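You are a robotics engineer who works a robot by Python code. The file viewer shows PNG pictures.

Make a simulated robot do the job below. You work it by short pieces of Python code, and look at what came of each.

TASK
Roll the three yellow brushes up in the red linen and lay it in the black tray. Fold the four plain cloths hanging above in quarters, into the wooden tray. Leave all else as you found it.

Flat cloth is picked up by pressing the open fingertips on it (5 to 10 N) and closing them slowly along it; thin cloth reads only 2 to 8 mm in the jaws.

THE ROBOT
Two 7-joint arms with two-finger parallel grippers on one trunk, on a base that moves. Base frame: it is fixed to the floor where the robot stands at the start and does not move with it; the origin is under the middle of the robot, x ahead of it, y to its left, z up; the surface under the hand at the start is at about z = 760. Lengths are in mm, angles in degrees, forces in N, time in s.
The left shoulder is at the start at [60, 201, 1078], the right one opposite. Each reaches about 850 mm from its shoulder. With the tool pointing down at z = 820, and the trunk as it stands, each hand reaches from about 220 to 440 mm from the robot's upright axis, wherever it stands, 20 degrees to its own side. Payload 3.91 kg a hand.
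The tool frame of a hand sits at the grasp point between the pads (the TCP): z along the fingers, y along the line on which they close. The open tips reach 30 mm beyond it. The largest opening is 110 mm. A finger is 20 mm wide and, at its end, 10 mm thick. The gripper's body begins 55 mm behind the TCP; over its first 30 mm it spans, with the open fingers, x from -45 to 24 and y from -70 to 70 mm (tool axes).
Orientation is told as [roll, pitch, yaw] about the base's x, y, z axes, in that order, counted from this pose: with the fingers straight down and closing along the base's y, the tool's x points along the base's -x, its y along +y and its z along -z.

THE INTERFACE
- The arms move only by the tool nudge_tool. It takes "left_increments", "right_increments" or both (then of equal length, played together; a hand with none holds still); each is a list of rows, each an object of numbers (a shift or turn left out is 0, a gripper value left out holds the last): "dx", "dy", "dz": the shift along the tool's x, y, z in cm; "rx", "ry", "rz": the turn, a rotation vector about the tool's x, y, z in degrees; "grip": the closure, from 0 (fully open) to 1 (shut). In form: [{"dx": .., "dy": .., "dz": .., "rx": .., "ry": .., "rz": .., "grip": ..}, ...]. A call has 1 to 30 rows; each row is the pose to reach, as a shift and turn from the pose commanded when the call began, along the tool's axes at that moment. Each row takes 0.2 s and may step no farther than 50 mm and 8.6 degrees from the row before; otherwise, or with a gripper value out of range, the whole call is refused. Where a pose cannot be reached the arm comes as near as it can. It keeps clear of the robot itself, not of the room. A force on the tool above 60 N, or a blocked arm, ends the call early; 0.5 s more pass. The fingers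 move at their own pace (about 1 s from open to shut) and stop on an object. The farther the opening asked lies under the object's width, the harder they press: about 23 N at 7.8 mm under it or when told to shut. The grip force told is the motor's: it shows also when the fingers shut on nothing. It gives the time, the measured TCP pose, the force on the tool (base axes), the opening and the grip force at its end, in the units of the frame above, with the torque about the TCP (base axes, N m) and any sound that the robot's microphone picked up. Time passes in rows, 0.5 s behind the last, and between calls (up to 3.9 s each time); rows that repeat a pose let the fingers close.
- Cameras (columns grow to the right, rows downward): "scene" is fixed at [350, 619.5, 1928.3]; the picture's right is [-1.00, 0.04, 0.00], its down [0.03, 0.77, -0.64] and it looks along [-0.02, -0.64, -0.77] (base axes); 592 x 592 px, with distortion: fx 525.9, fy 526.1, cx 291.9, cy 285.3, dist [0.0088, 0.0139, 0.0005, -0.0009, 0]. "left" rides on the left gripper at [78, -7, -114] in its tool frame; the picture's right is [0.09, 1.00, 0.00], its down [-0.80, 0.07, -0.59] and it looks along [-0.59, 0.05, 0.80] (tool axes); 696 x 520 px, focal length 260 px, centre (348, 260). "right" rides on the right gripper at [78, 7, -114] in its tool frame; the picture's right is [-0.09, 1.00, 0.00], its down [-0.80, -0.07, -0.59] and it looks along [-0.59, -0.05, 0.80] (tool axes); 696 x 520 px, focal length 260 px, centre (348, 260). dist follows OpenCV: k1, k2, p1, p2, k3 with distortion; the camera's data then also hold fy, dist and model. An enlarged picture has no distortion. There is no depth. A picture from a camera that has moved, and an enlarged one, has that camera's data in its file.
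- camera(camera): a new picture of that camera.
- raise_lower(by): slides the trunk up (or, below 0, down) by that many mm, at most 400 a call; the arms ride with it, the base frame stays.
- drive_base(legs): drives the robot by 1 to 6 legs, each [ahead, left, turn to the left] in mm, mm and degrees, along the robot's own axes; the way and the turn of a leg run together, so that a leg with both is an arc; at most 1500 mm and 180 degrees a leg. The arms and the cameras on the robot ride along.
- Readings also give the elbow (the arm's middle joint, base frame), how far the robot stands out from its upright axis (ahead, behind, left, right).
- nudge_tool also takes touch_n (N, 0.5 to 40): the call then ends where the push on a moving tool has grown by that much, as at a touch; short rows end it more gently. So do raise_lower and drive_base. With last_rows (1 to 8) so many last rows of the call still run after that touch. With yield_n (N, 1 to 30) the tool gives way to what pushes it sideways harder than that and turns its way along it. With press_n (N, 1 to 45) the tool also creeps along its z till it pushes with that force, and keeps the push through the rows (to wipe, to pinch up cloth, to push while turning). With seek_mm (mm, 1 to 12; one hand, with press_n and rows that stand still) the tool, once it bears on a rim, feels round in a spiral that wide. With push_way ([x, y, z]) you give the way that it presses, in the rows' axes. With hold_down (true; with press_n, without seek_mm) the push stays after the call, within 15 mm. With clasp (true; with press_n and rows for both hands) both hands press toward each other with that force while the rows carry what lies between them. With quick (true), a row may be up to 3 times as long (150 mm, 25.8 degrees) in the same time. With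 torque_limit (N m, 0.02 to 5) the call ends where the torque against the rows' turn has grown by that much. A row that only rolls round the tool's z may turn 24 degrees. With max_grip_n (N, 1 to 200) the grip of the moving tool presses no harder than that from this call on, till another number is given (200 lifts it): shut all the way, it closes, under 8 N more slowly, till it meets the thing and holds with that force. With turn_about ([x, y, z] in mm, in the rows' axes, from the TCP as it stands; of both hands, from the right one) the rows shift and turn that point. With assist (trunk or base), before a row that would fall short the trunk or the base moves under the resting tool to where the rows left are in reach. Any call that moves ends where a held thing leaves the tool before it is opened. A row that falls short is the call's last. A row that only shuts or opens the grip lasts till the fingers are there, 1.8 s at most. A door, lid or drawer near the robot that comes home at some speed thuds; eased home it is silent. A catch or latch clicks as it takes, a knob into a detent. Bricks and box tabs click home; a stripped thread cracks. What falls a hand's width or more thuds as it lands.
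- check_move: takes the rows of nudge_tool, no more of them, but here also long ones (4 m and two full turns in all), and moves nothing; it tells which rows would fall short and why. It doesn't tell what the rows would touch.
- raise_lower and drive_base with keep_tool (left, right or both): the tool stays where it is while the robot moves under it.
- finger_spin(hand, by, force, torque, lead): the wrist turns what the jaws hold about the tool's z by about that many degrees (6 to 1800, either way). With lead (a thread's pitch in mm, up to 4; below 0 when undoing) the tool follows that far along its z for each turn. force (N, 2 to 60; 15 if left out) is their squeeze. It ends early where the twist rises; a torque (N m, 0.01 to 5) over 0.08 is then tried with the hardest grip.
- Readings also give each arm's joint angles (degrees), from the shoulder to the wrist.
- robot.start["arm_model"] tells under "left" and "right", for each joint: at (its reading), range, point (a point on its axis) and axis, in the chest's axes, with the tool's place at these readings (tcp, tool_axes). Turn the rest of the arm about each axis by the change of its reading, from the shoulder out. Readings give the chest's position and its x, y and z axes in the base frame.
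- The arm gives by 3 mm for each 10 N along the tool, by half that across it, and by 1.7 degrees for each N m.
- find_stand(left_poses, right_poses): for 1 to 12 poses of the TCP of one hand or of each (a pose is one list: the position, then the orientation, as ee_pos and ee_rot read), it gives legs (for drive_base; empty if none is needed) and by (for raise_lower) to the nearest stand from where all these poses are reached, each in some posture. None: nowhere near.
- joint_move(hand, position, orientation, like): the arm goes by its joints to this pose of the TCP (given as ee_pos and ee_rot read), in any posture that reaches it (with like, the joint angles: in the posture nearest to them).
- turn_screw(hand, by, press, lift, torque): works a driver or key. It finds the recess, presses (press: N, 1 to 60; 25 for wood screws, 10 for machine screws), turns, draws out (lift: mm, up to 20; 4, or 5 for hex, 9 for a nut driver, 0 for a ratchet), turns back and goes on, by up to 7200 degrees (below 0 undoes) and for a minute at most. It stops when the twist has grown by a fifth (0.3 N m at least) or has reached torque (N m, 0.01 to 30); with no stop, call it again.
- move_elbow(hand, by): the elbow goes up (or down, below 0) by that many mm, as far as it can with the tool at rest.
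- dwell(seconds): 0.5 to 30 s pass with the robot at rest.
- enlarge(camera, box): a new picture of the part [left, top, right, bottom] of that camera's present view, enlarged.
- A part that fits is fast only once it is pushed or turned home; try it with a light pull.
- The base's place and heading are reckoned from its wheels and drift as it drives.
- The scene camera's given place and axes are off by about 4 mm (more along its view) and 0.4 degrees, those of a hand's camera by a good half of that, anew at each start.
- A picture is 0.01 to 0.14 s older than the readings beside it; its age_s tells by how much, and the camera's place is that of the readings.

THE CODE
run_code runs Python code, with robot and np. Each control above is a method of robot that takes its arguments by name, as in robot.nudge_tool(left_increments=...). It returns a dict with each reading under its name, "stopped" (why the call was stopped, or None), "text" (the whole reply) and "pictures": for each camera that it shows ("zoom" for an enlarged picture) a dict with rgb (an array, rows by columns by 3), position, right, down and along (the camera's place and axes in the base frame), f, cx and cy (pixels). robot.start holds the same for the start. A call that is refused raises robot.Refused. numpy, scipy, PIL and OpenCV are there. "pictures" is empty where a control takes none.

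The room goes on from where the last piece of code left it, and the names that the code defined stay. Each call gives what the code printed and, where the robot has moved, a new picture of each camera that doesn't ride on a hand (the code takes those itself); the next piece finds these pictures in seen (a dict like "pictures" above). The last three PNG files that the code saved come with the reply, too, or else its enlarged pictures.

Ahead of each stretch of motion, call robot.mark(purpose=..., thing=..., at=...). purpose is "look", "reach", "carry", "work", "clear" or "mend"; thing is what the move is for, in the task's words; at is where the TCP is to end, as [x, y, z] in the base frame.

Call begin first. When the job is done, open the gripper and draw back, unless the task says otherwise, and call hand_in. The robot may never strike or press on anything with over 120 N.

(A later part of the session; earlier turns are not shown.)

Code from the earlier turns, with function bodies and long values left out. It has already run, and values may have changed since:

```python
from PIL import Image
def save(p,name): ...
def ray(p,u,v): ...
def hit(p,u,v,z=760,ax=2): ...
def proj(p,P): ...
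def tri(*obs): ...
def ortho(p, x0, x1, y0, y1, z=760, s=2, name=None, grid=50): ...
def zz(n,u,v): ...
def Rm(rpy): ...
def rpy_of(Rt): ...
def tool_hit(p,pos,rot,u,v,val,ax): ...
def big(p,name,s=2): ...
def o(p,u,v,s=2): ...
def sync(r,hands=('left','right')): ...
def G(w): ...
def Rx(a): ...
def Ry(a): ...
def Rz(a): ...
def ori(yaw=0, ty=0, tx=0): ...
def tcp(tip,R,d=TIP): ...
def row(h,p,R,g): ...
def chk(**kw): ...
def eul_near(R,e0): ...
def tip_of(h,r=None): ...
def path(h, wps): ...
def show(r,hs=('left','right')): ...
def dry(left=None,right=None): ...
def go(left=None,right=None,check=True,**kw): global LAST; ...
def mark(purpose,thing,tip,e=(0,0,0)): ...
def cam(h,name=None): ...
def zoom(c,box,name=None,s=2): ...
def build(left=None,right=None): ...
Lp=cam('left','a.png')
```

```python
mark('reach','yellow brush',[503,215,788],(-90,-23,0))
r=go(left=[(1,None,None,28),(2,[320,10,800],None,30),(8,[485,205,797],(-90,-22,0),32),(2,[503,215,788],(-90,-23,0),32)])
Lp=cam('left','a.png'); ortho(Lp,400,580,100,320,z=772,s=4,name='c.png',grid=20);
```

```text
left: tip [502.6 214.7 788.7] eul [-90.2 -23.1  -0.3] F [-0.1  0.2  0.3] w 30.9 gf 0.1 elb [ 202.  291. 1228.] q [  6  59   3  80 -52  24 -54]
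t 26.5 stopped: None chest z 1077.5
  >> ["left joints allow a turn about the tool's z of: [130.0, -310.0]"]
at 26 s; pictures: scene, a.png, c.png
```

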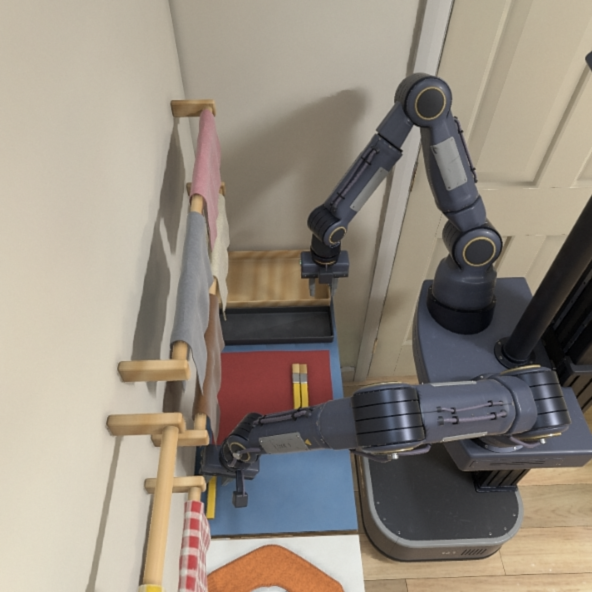

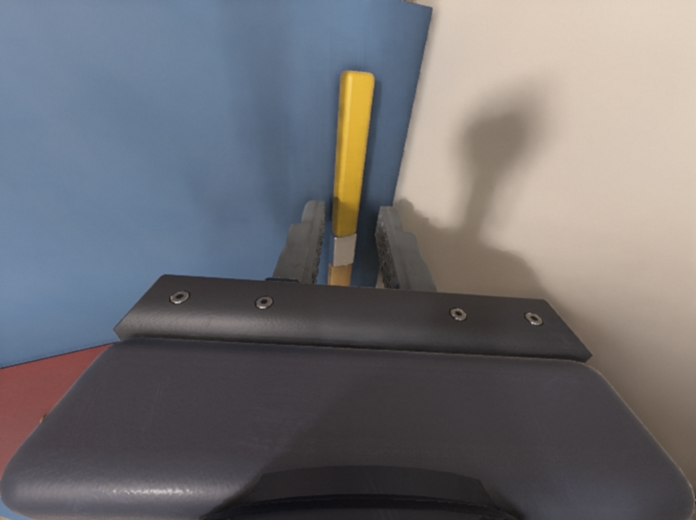

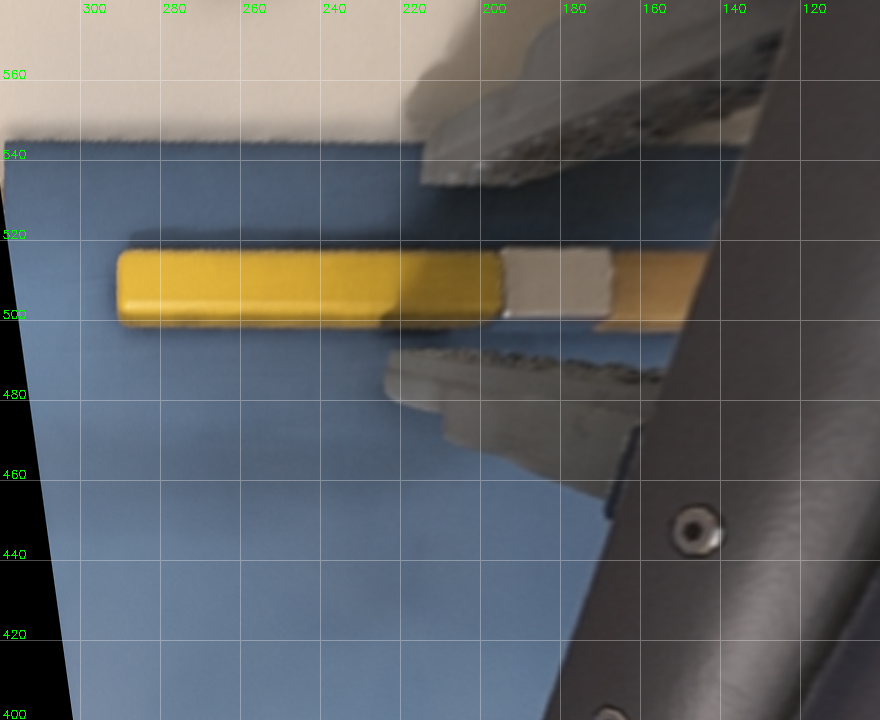

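```python
mark('reach','yellow brush',[509.5,215,765.5],(-90,-16,0))
r=go(left=[(2,[507.5,215,776],(-90,-19,0),27),(3,[509.5,215,765.5],(-90,-16,0),27)],touch_n=5)
r=go(left=[(1,None,None,0)])
Lp=cam('left','a.png')
```

```text
left: tip [509.3 214.8 767. ] eul [-90.2 -16.2   0. ] F [0.2 0.1 0.2] w 26.9 gf 0.0 elb [ 216.  297. 1193.] q [ 10  65   9  69 -48  35 -63]
t 28.1 stopped: None chest z 1077.5
  >> ["left joints allow a turn about the tool's z of: [120.0, -300.0]"]
left: tip [509.2 214.8 766.7] eul [-90.2 -16.1   0. ] F [0.1 0.  1.9] w 16.0 gf 23.2 elb [ 216.  297. 1193.] q [ 10  65   9  69 -48  35 -63]
t 28.8 stopped: None chest z 1077.5
  >> ['left_mean force: [0.07, -0.12, 1.17]', 'right_mean force: [-0.14, -0.01, -0.16]', "left joints allow a turn about the tool's z of: [120.0, -300.0]"]
at 29 s; pictures: scene, a.png
```

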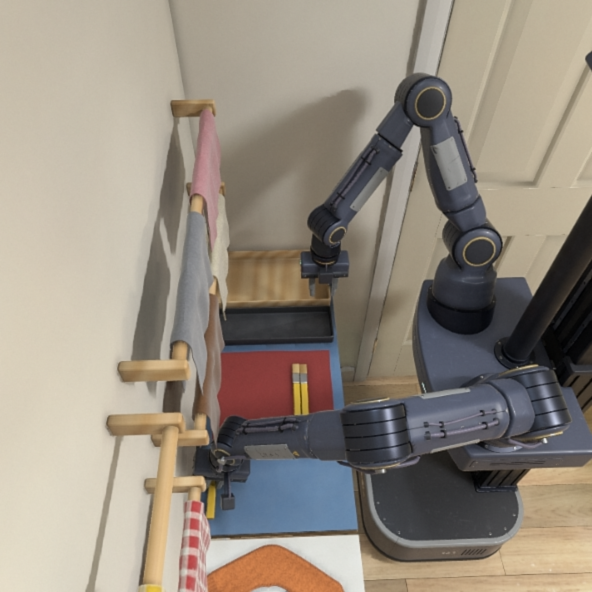

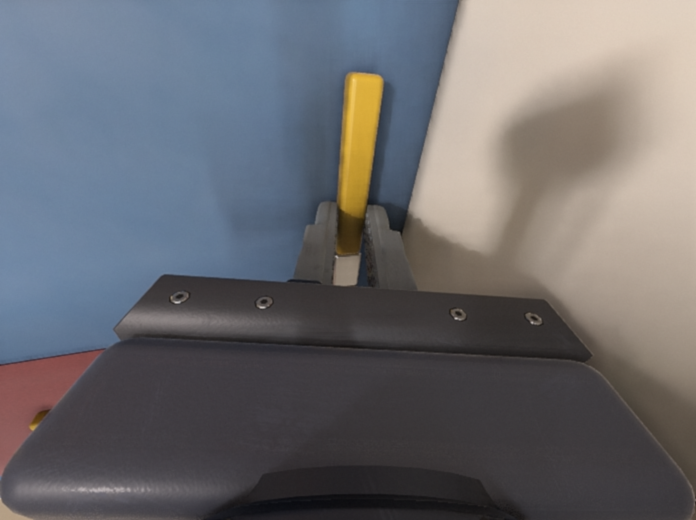

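```python
mark('carry','yellow brush',[307,3,781],(-90,0,0))
r=go(left=[(2,[500,213,782],(-90,-18,0),None),(3,[440,175,805],(-90,-14,0),None),(6,[310,8,803],(-90,0,0),None),(2,[307,3,786],None,None)])
Lp=cam('left','a.png'); zoom('left',[250,40,450,290],'b.png'); ortho(Lp,200,400,-60,140,z=775,s=4,name='c.png',grid=20);
```

```text
left: tip [306.5   2.5 786.7] eul [-90.    0.    0.3] F [ 0.1  0.  -0.2] w 15.6 gf 23.0 elb [ 198.  176. 1259.] q [-17  62   9  94 -43  41 -31]
t 31.9 stopped: None chest z 1077.6
  >> ["left joints allow a turn about the tool's z of: [150.0, -280.0]"]
at 32 s; pictures: scene, a.png, b.png, c.png
```

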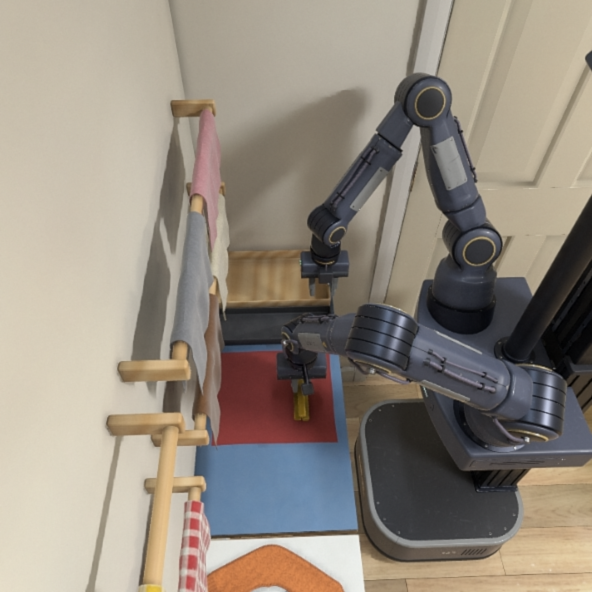

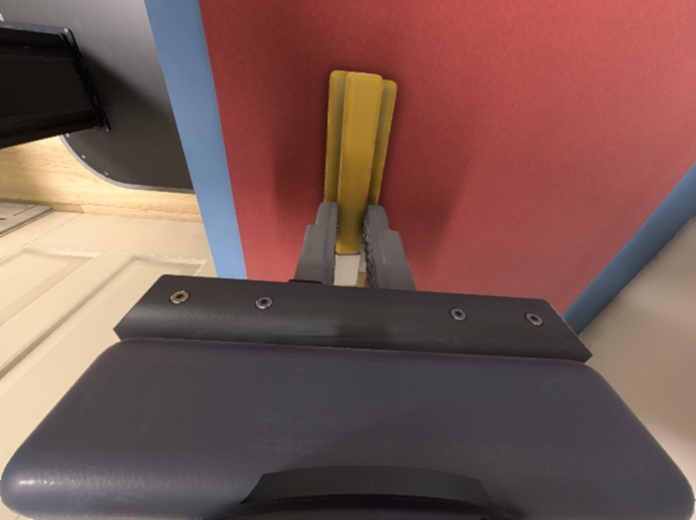

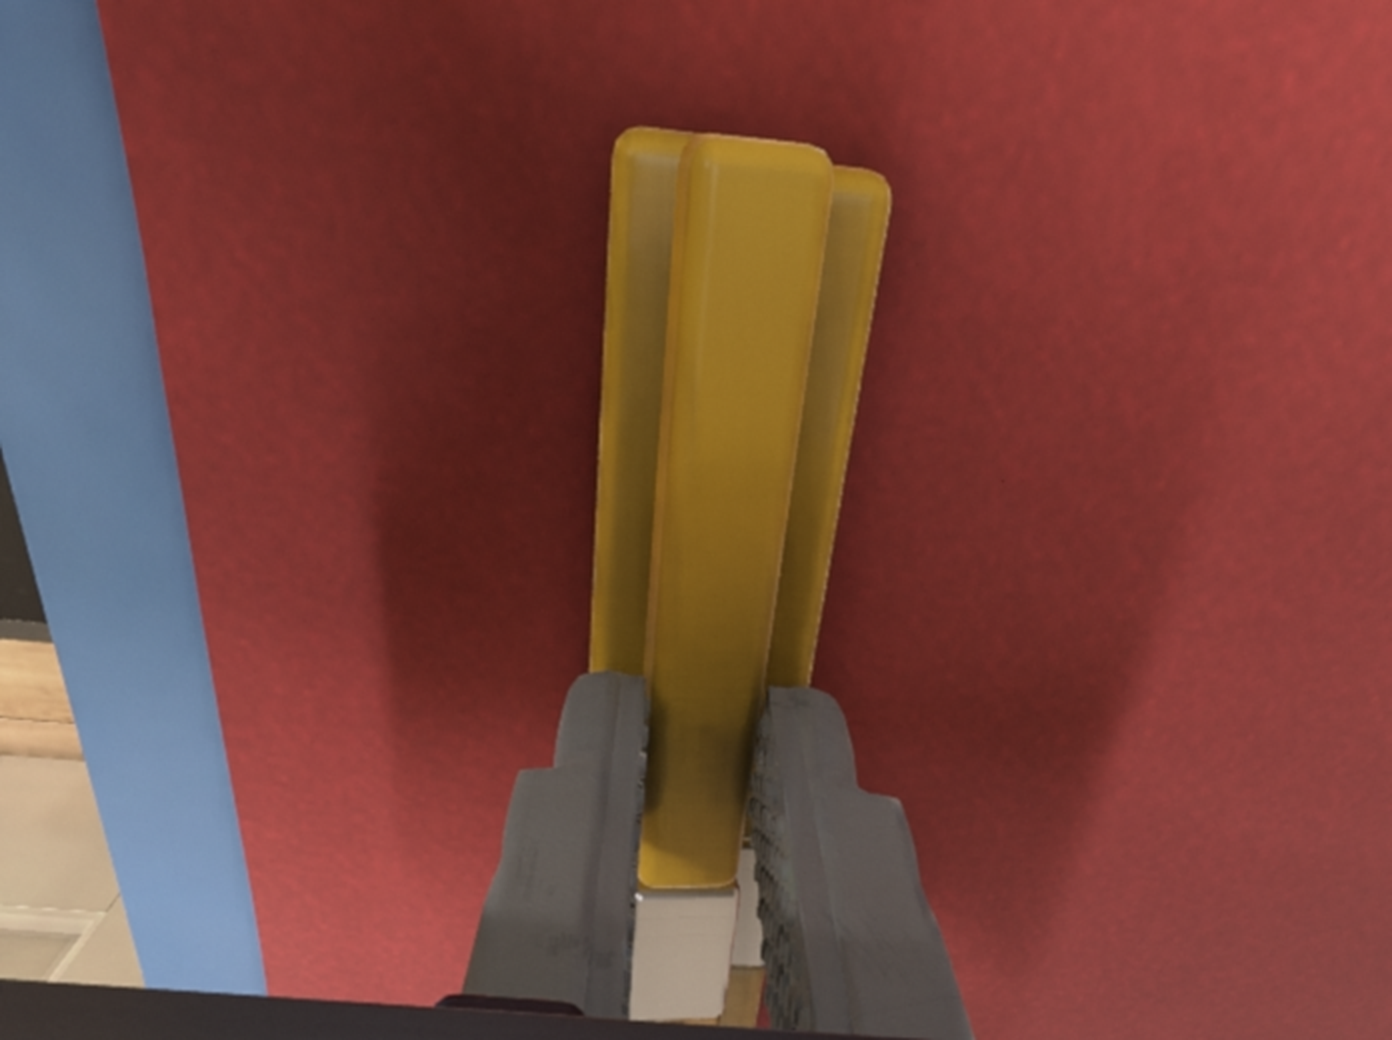

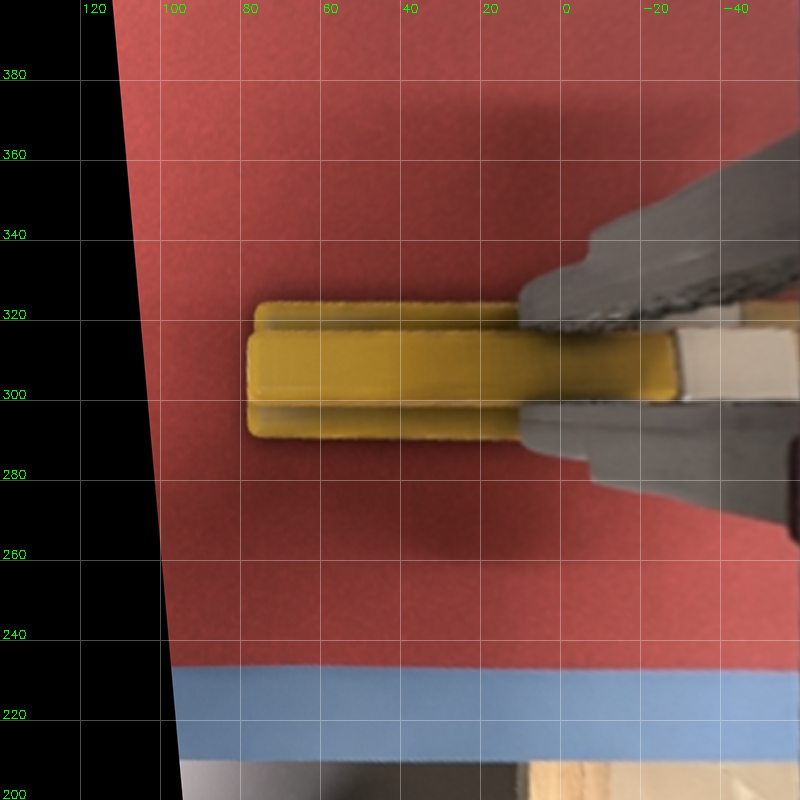

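```python
r=go(left=[(2,[307,3,780.5],None,None)],touch_n=2)
mark('reach','red linen',[245,78,766],(-90,0,0))
Lw=[(1,None,None,27),(2,[306,8,802],None,27),(5,[250,76,795],None,27),(3,[245,78,767],(-90,0,0),27)]
Rw=[(1,None,None,27),(2,[245,-185,885],None,27),(5,[245,-82,800],None,27),(3,[245,-72,767],(90,0,0),27)]
r=go(left=Lw,right=Rw)
Lp=cam('left','a.png');Rp=cam('right','b.png')
a=ortho(Lp,190,350,20,150,z=762,s=4,grid=10);b=ortho(Rp,190,350,-150,-20,z=762,s=4,grid=10);Image.fromarray(np.hstack([a,b])).save('c.png')
```

```text
left: tip [306.3   2.9 781.6] eul [-90.    0.    0.3] F [0.1 0.4 0.1] w 15.6 gf 22.7 elb [ 199.  175. 1256.] q [-17  62   9  94 -43  40 -31]
t 32.8 stopped: None chest z 1077.6
  >> ["left joints allow a turn about the tool's z of: [150.0, -280.0]"]
left: tip [244.7  78.  767.3] eul [-90.    0.1   0.3] F [0.1 0.1 0.1] w 26.5 gf 0.1 elb [ 182.  201. 1283.] q [-15  55   1 113 -51  26 -26]
right: tip [244.3 -72.3 767.7] eul [89.9 -0.1  0.1] F [ 0.1 -0.1  0. ] w 26.9 gf 0.1 elb [ 178. -187. 1287.] q [-18  56  -2 113 -46  25 -29]
t 35.9 stopped: None chest z 1077.6
  >> ["left joints allow a turn about the tool's z of: [160.0, -300.0]", "right joints allow a turn about the tool's z of: [300.0, -160.0]"]
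at 37 s; pictures: scene, a.png, b.png, c.png
```

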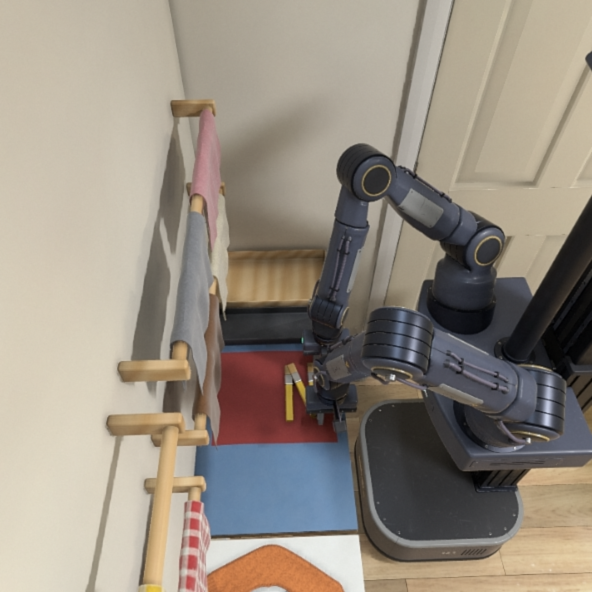

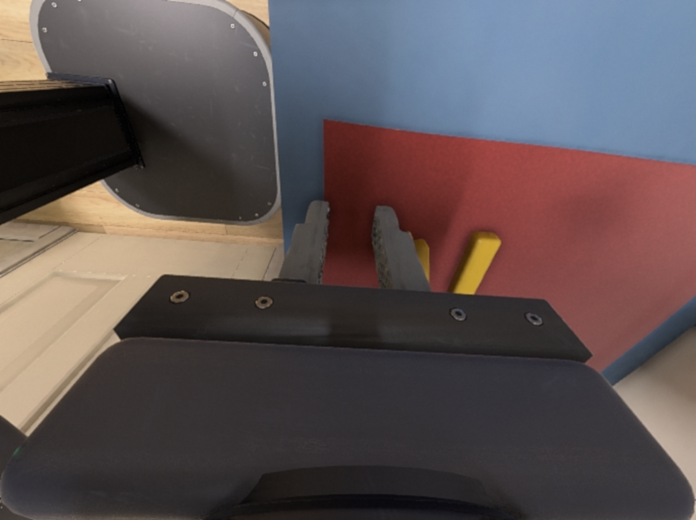

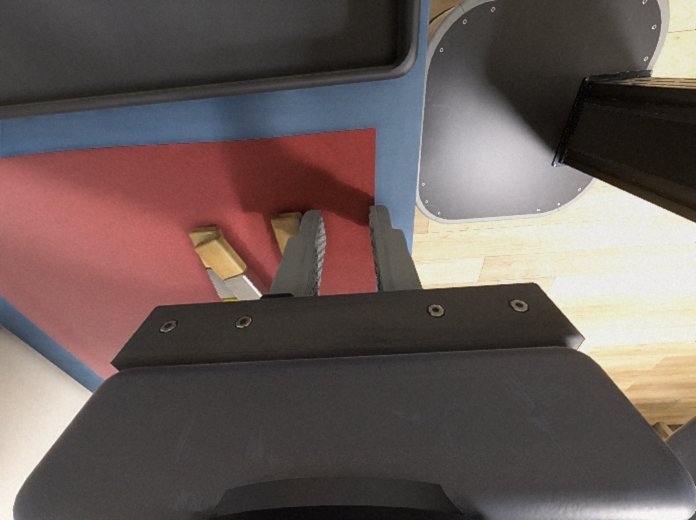

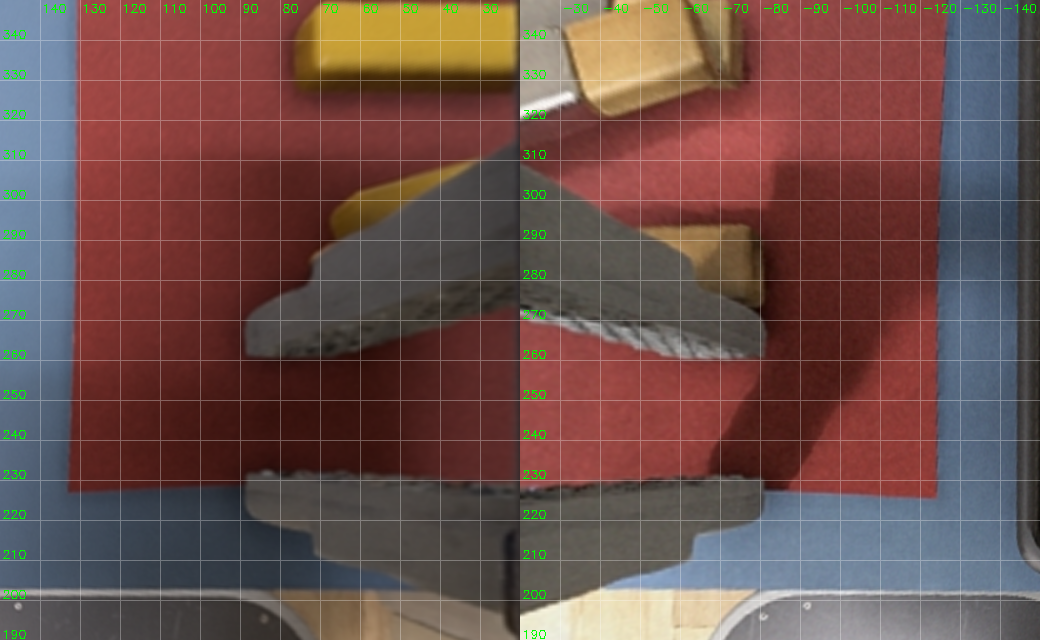

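```python
zs=zoom('scene',[260,345,350,435],'a.png')
zoom('right',[160,190,330,320],'b.png'); zoom('left',[380,200,540,310],'c.png');
```

```text
at 41 s; pictures: a.png, b.png, c.png
```

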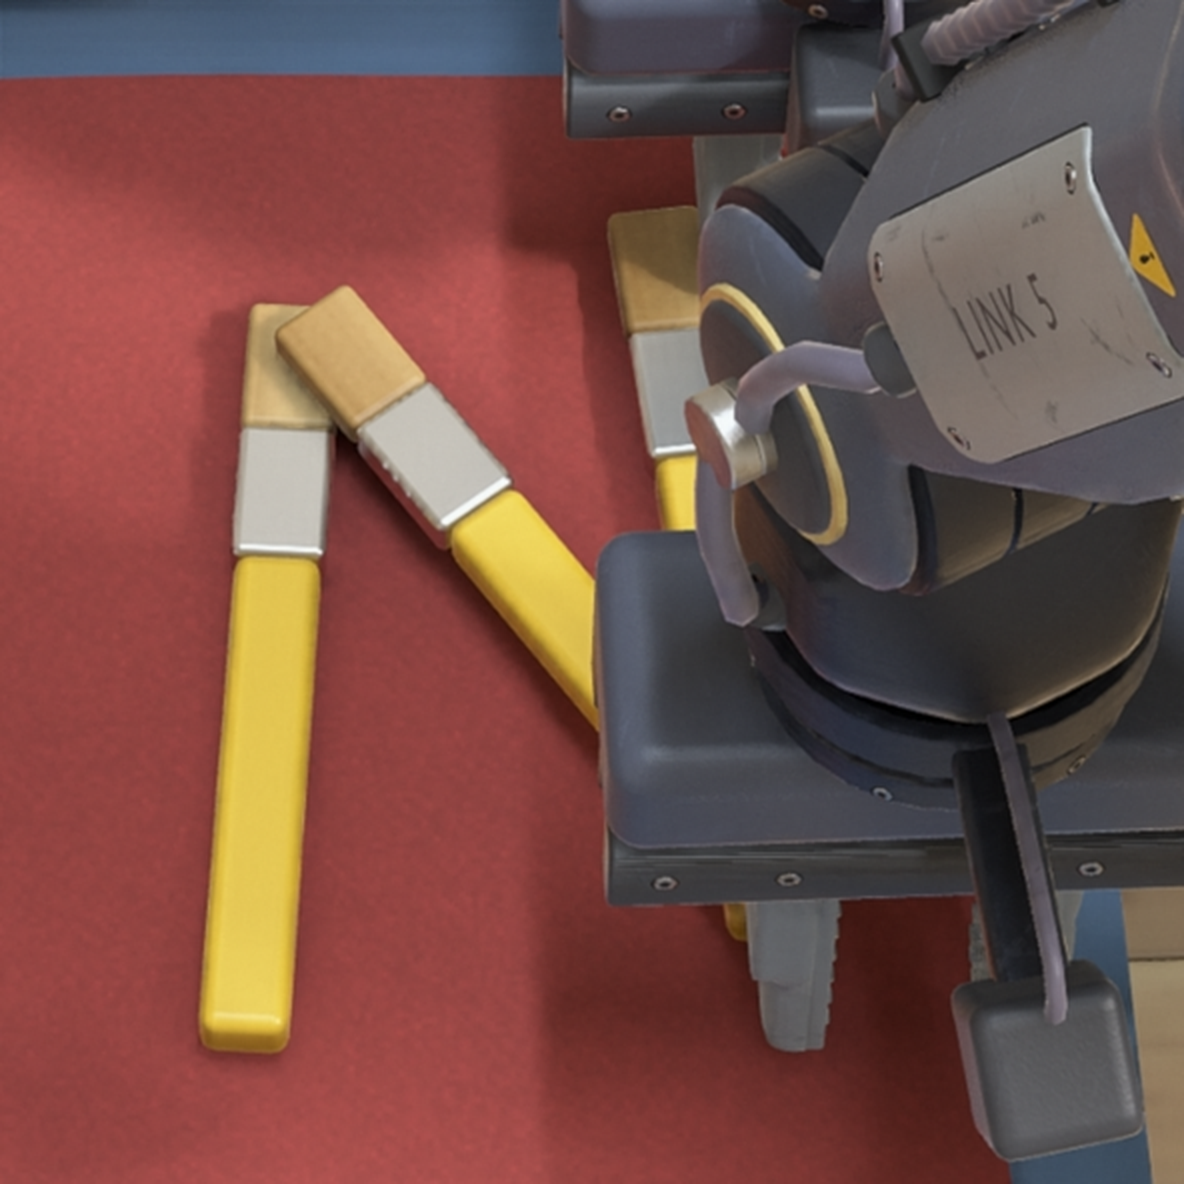

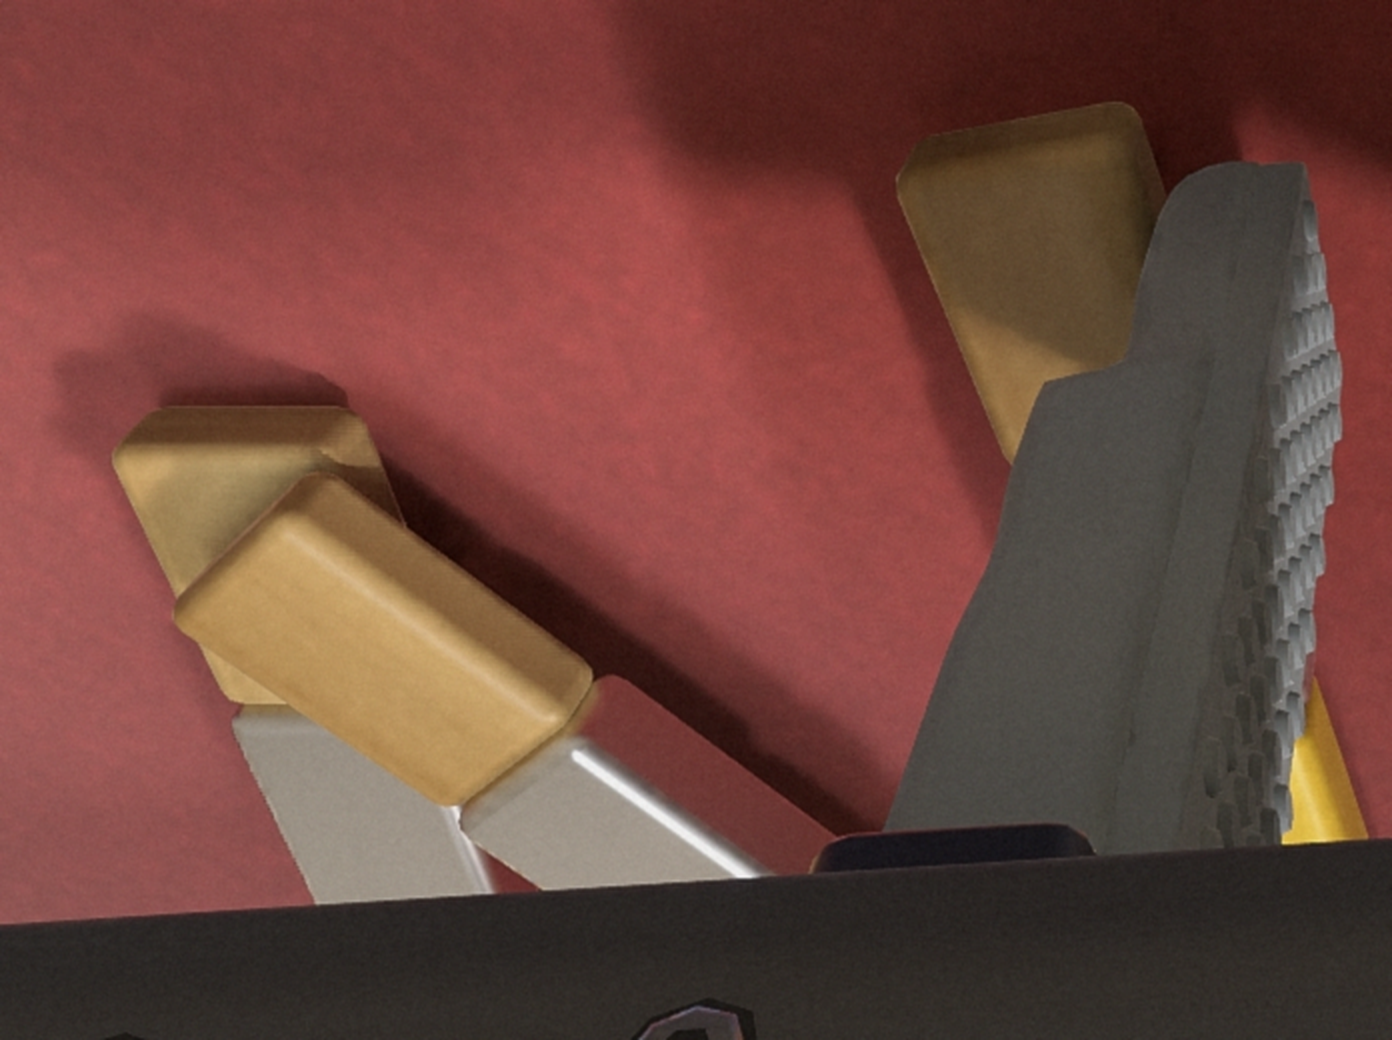

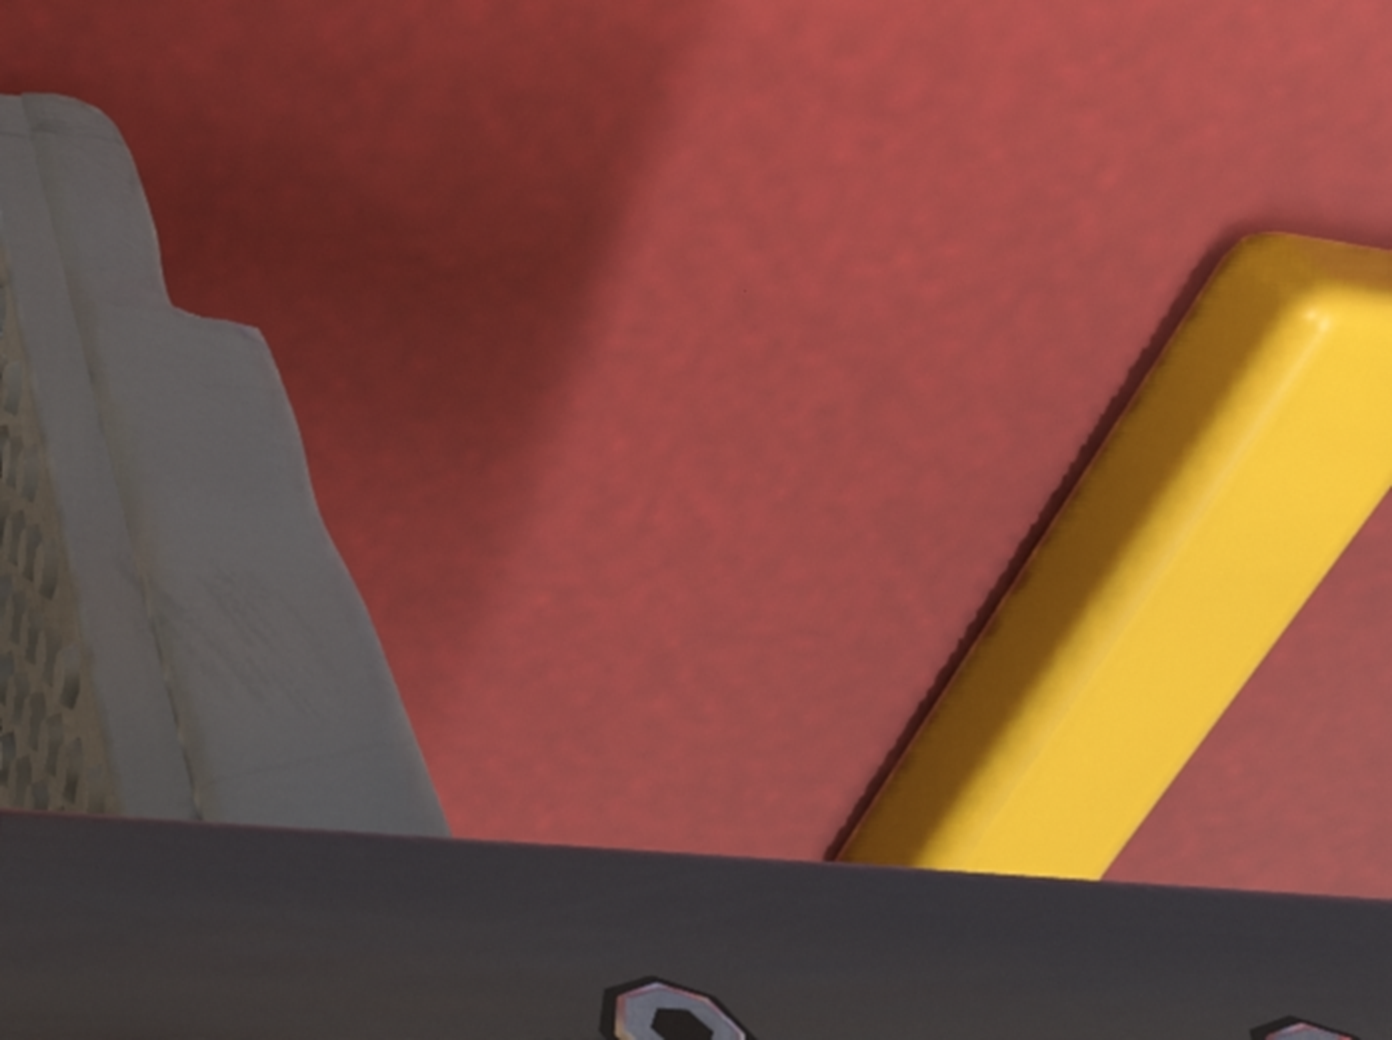

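```python
zs=zoom('scene',[260,345,350,435],'a.png')
ortho(zs,220,400,-140,140,z=774,s=4,name='b.png',grid=20)
Lp=cam('left');Rp=cam('right'); Image.fromarray(np.hstack([Lp['rgb'],Rp['rgb']])).save('c.png')
```

```text
at 41 s; pictures: a.png, b.png, c.png
```

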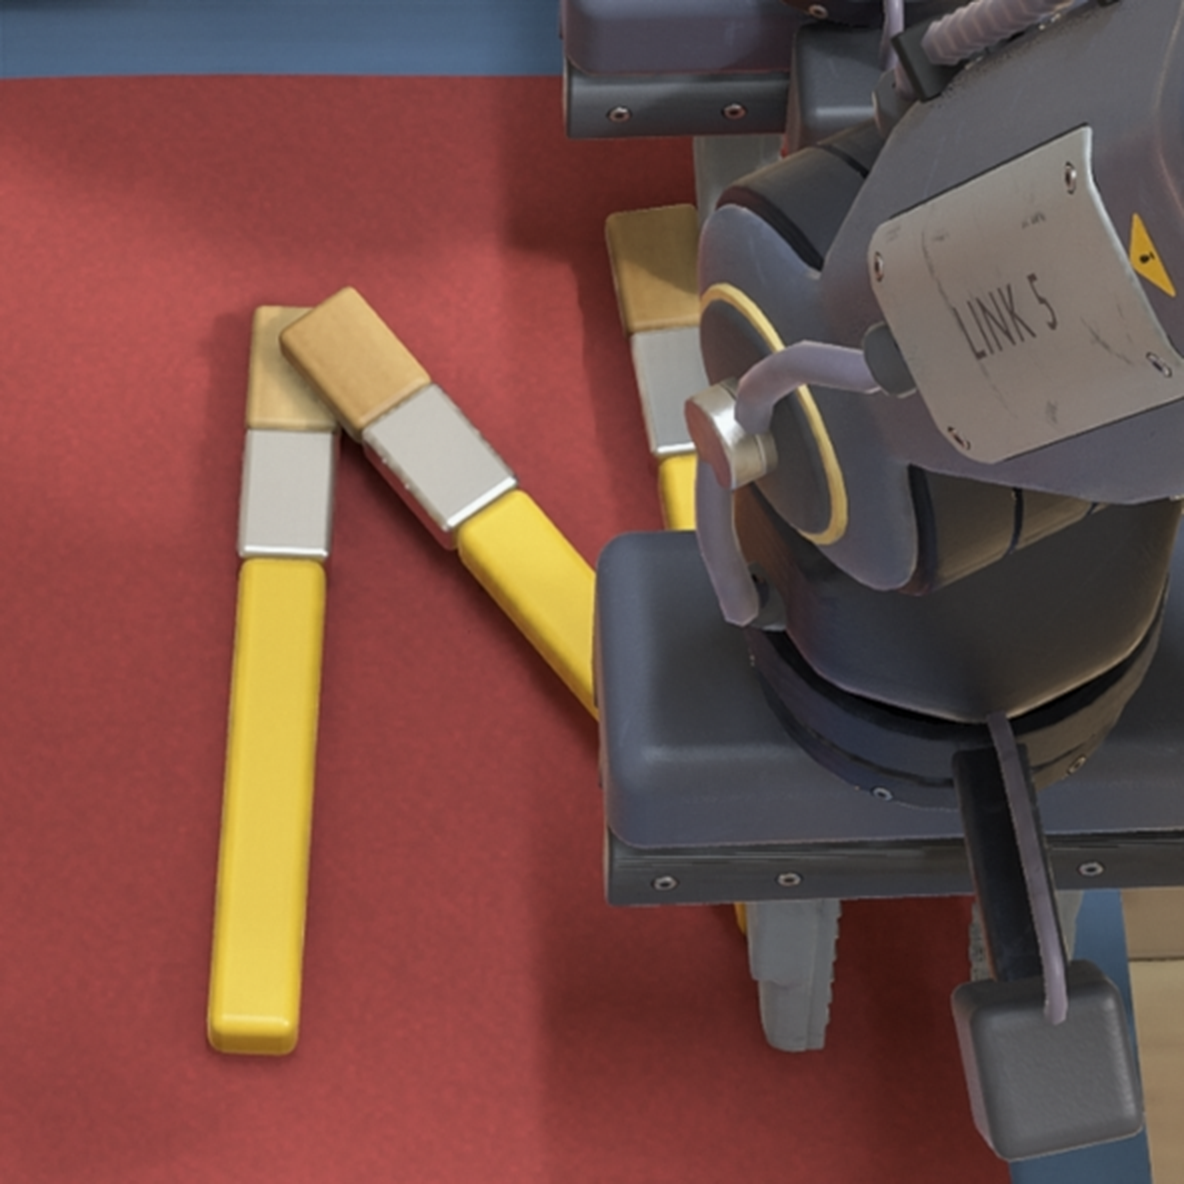

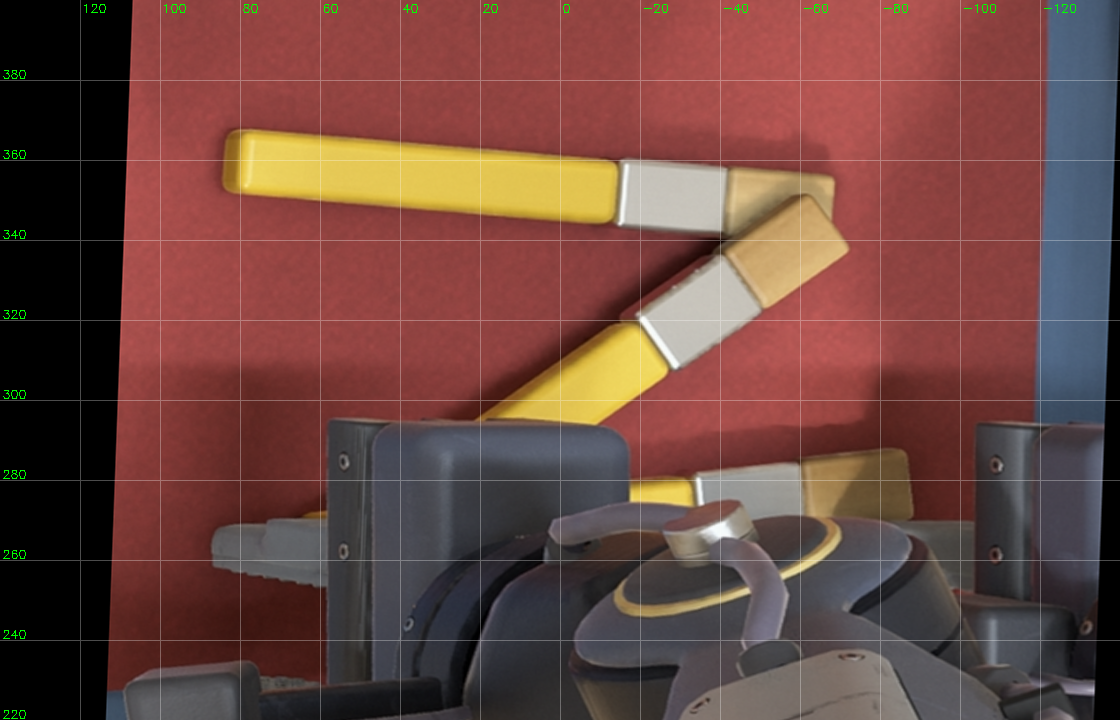

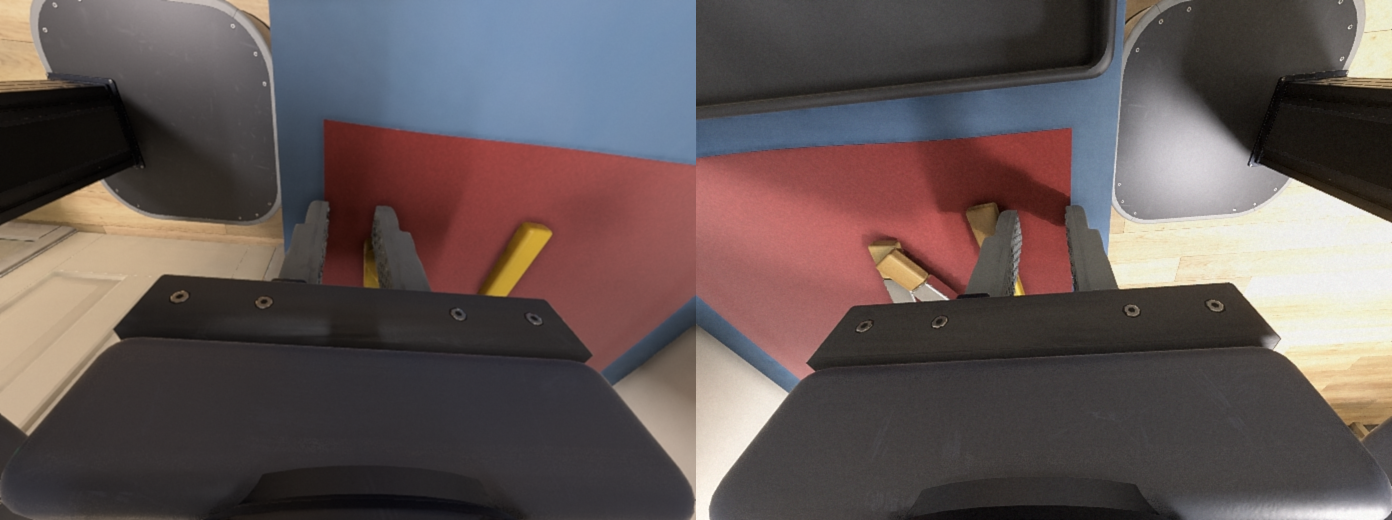

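```python
mark('mend','yellow brush',[304,-4,777],(-56,0,0))
Lw=[(2,[245,80,802],None,35),(6,[302,0,810],(-56,0,0),52),(3,[304,-4,777],None,52),(1,None,None,0),(2,[304,-4,800],None,None)]
Rw=[(2,[245,-82,802],None,27),(4,[245,-175,815],None,27)]
r=go(left=Lw,right=Rw)
Lp=cam('left','a.png'); ortho(Lp,200,420,-100,140,z=774,s=4,name='b.png',grid=20);
Rp=cam('right','c.png')
```

```text
left: tip [303.   -4.6 801. ] eul [-55.9   0.2   0.2] F [ 0.1  0.  -0.2] w 17.0 gf 22.7 elb [ 182.  155. 1277.] q [-23  60   3  94 -34  40  -2]
right: tip [ 244.1 -175.6  815.1] eul [89.9 -0.1  0.1] F [ 0.  -0.1  0.1] w 26.9 gf 0.1 elb [ 131. -282. 1323.] q [ -2  40   0 119 -45  29 -46]
t 45.5 stopped: None chest z 1077.3
  >> ["left joints allow a turn about the tool's z of: [190.0, -240.0]", "right joints allow a turn about the tool's z of: [320.0, -140.0]"]
at 46 s; pictures: scene, a.png, b.png, c.png
```

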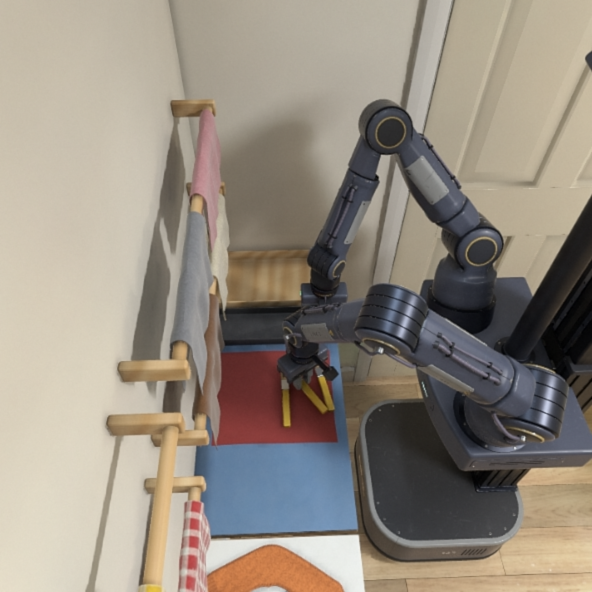

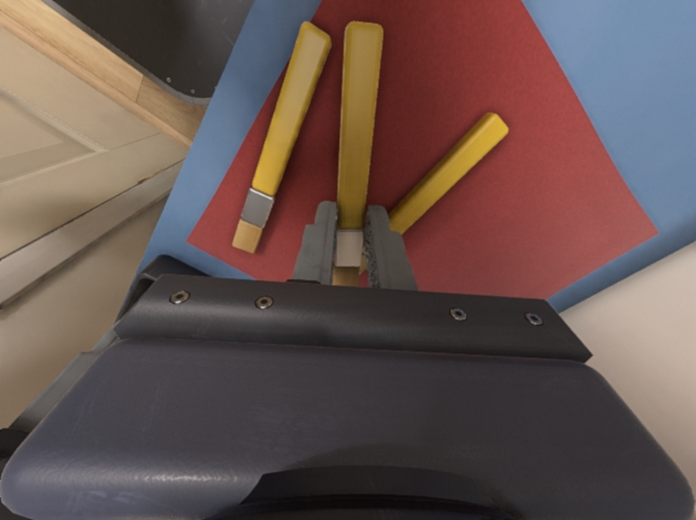

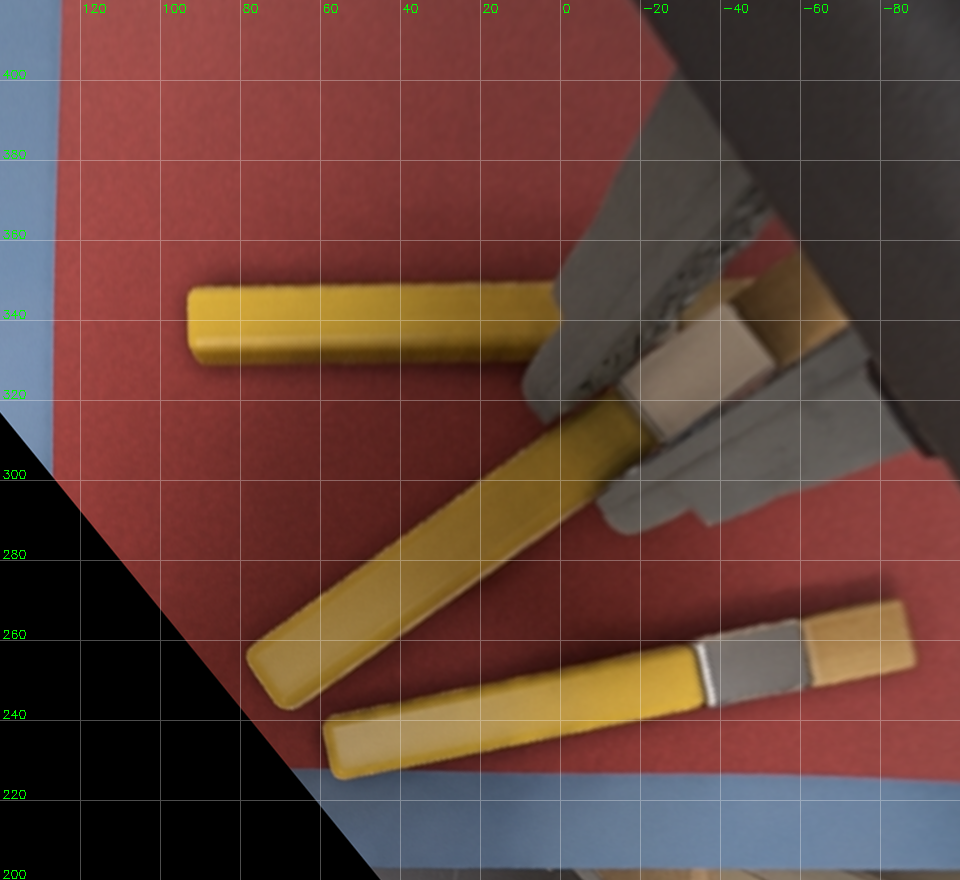

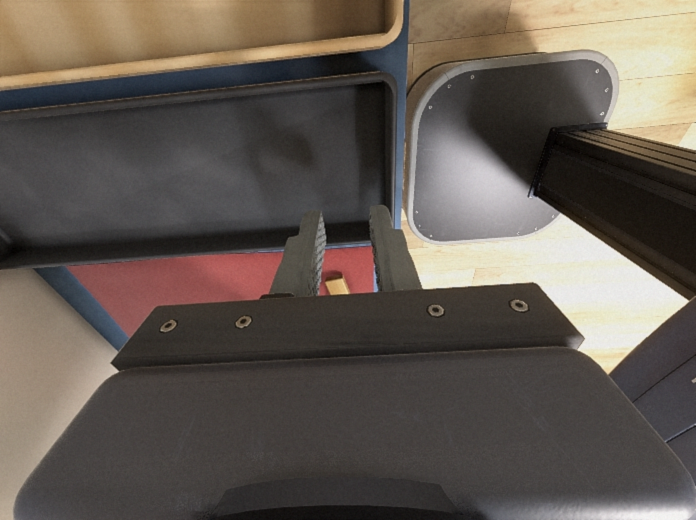

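```python
Lq=cam('left','a.png'); ortho(Lq,200,420,-100,140,z=774,s=4,name='b.png',grid=20);
zs=zoom('scene',[260,345,350,435],'c.png')
```

```text
at 46 s; pictures: a.png, b.png, c.png
```

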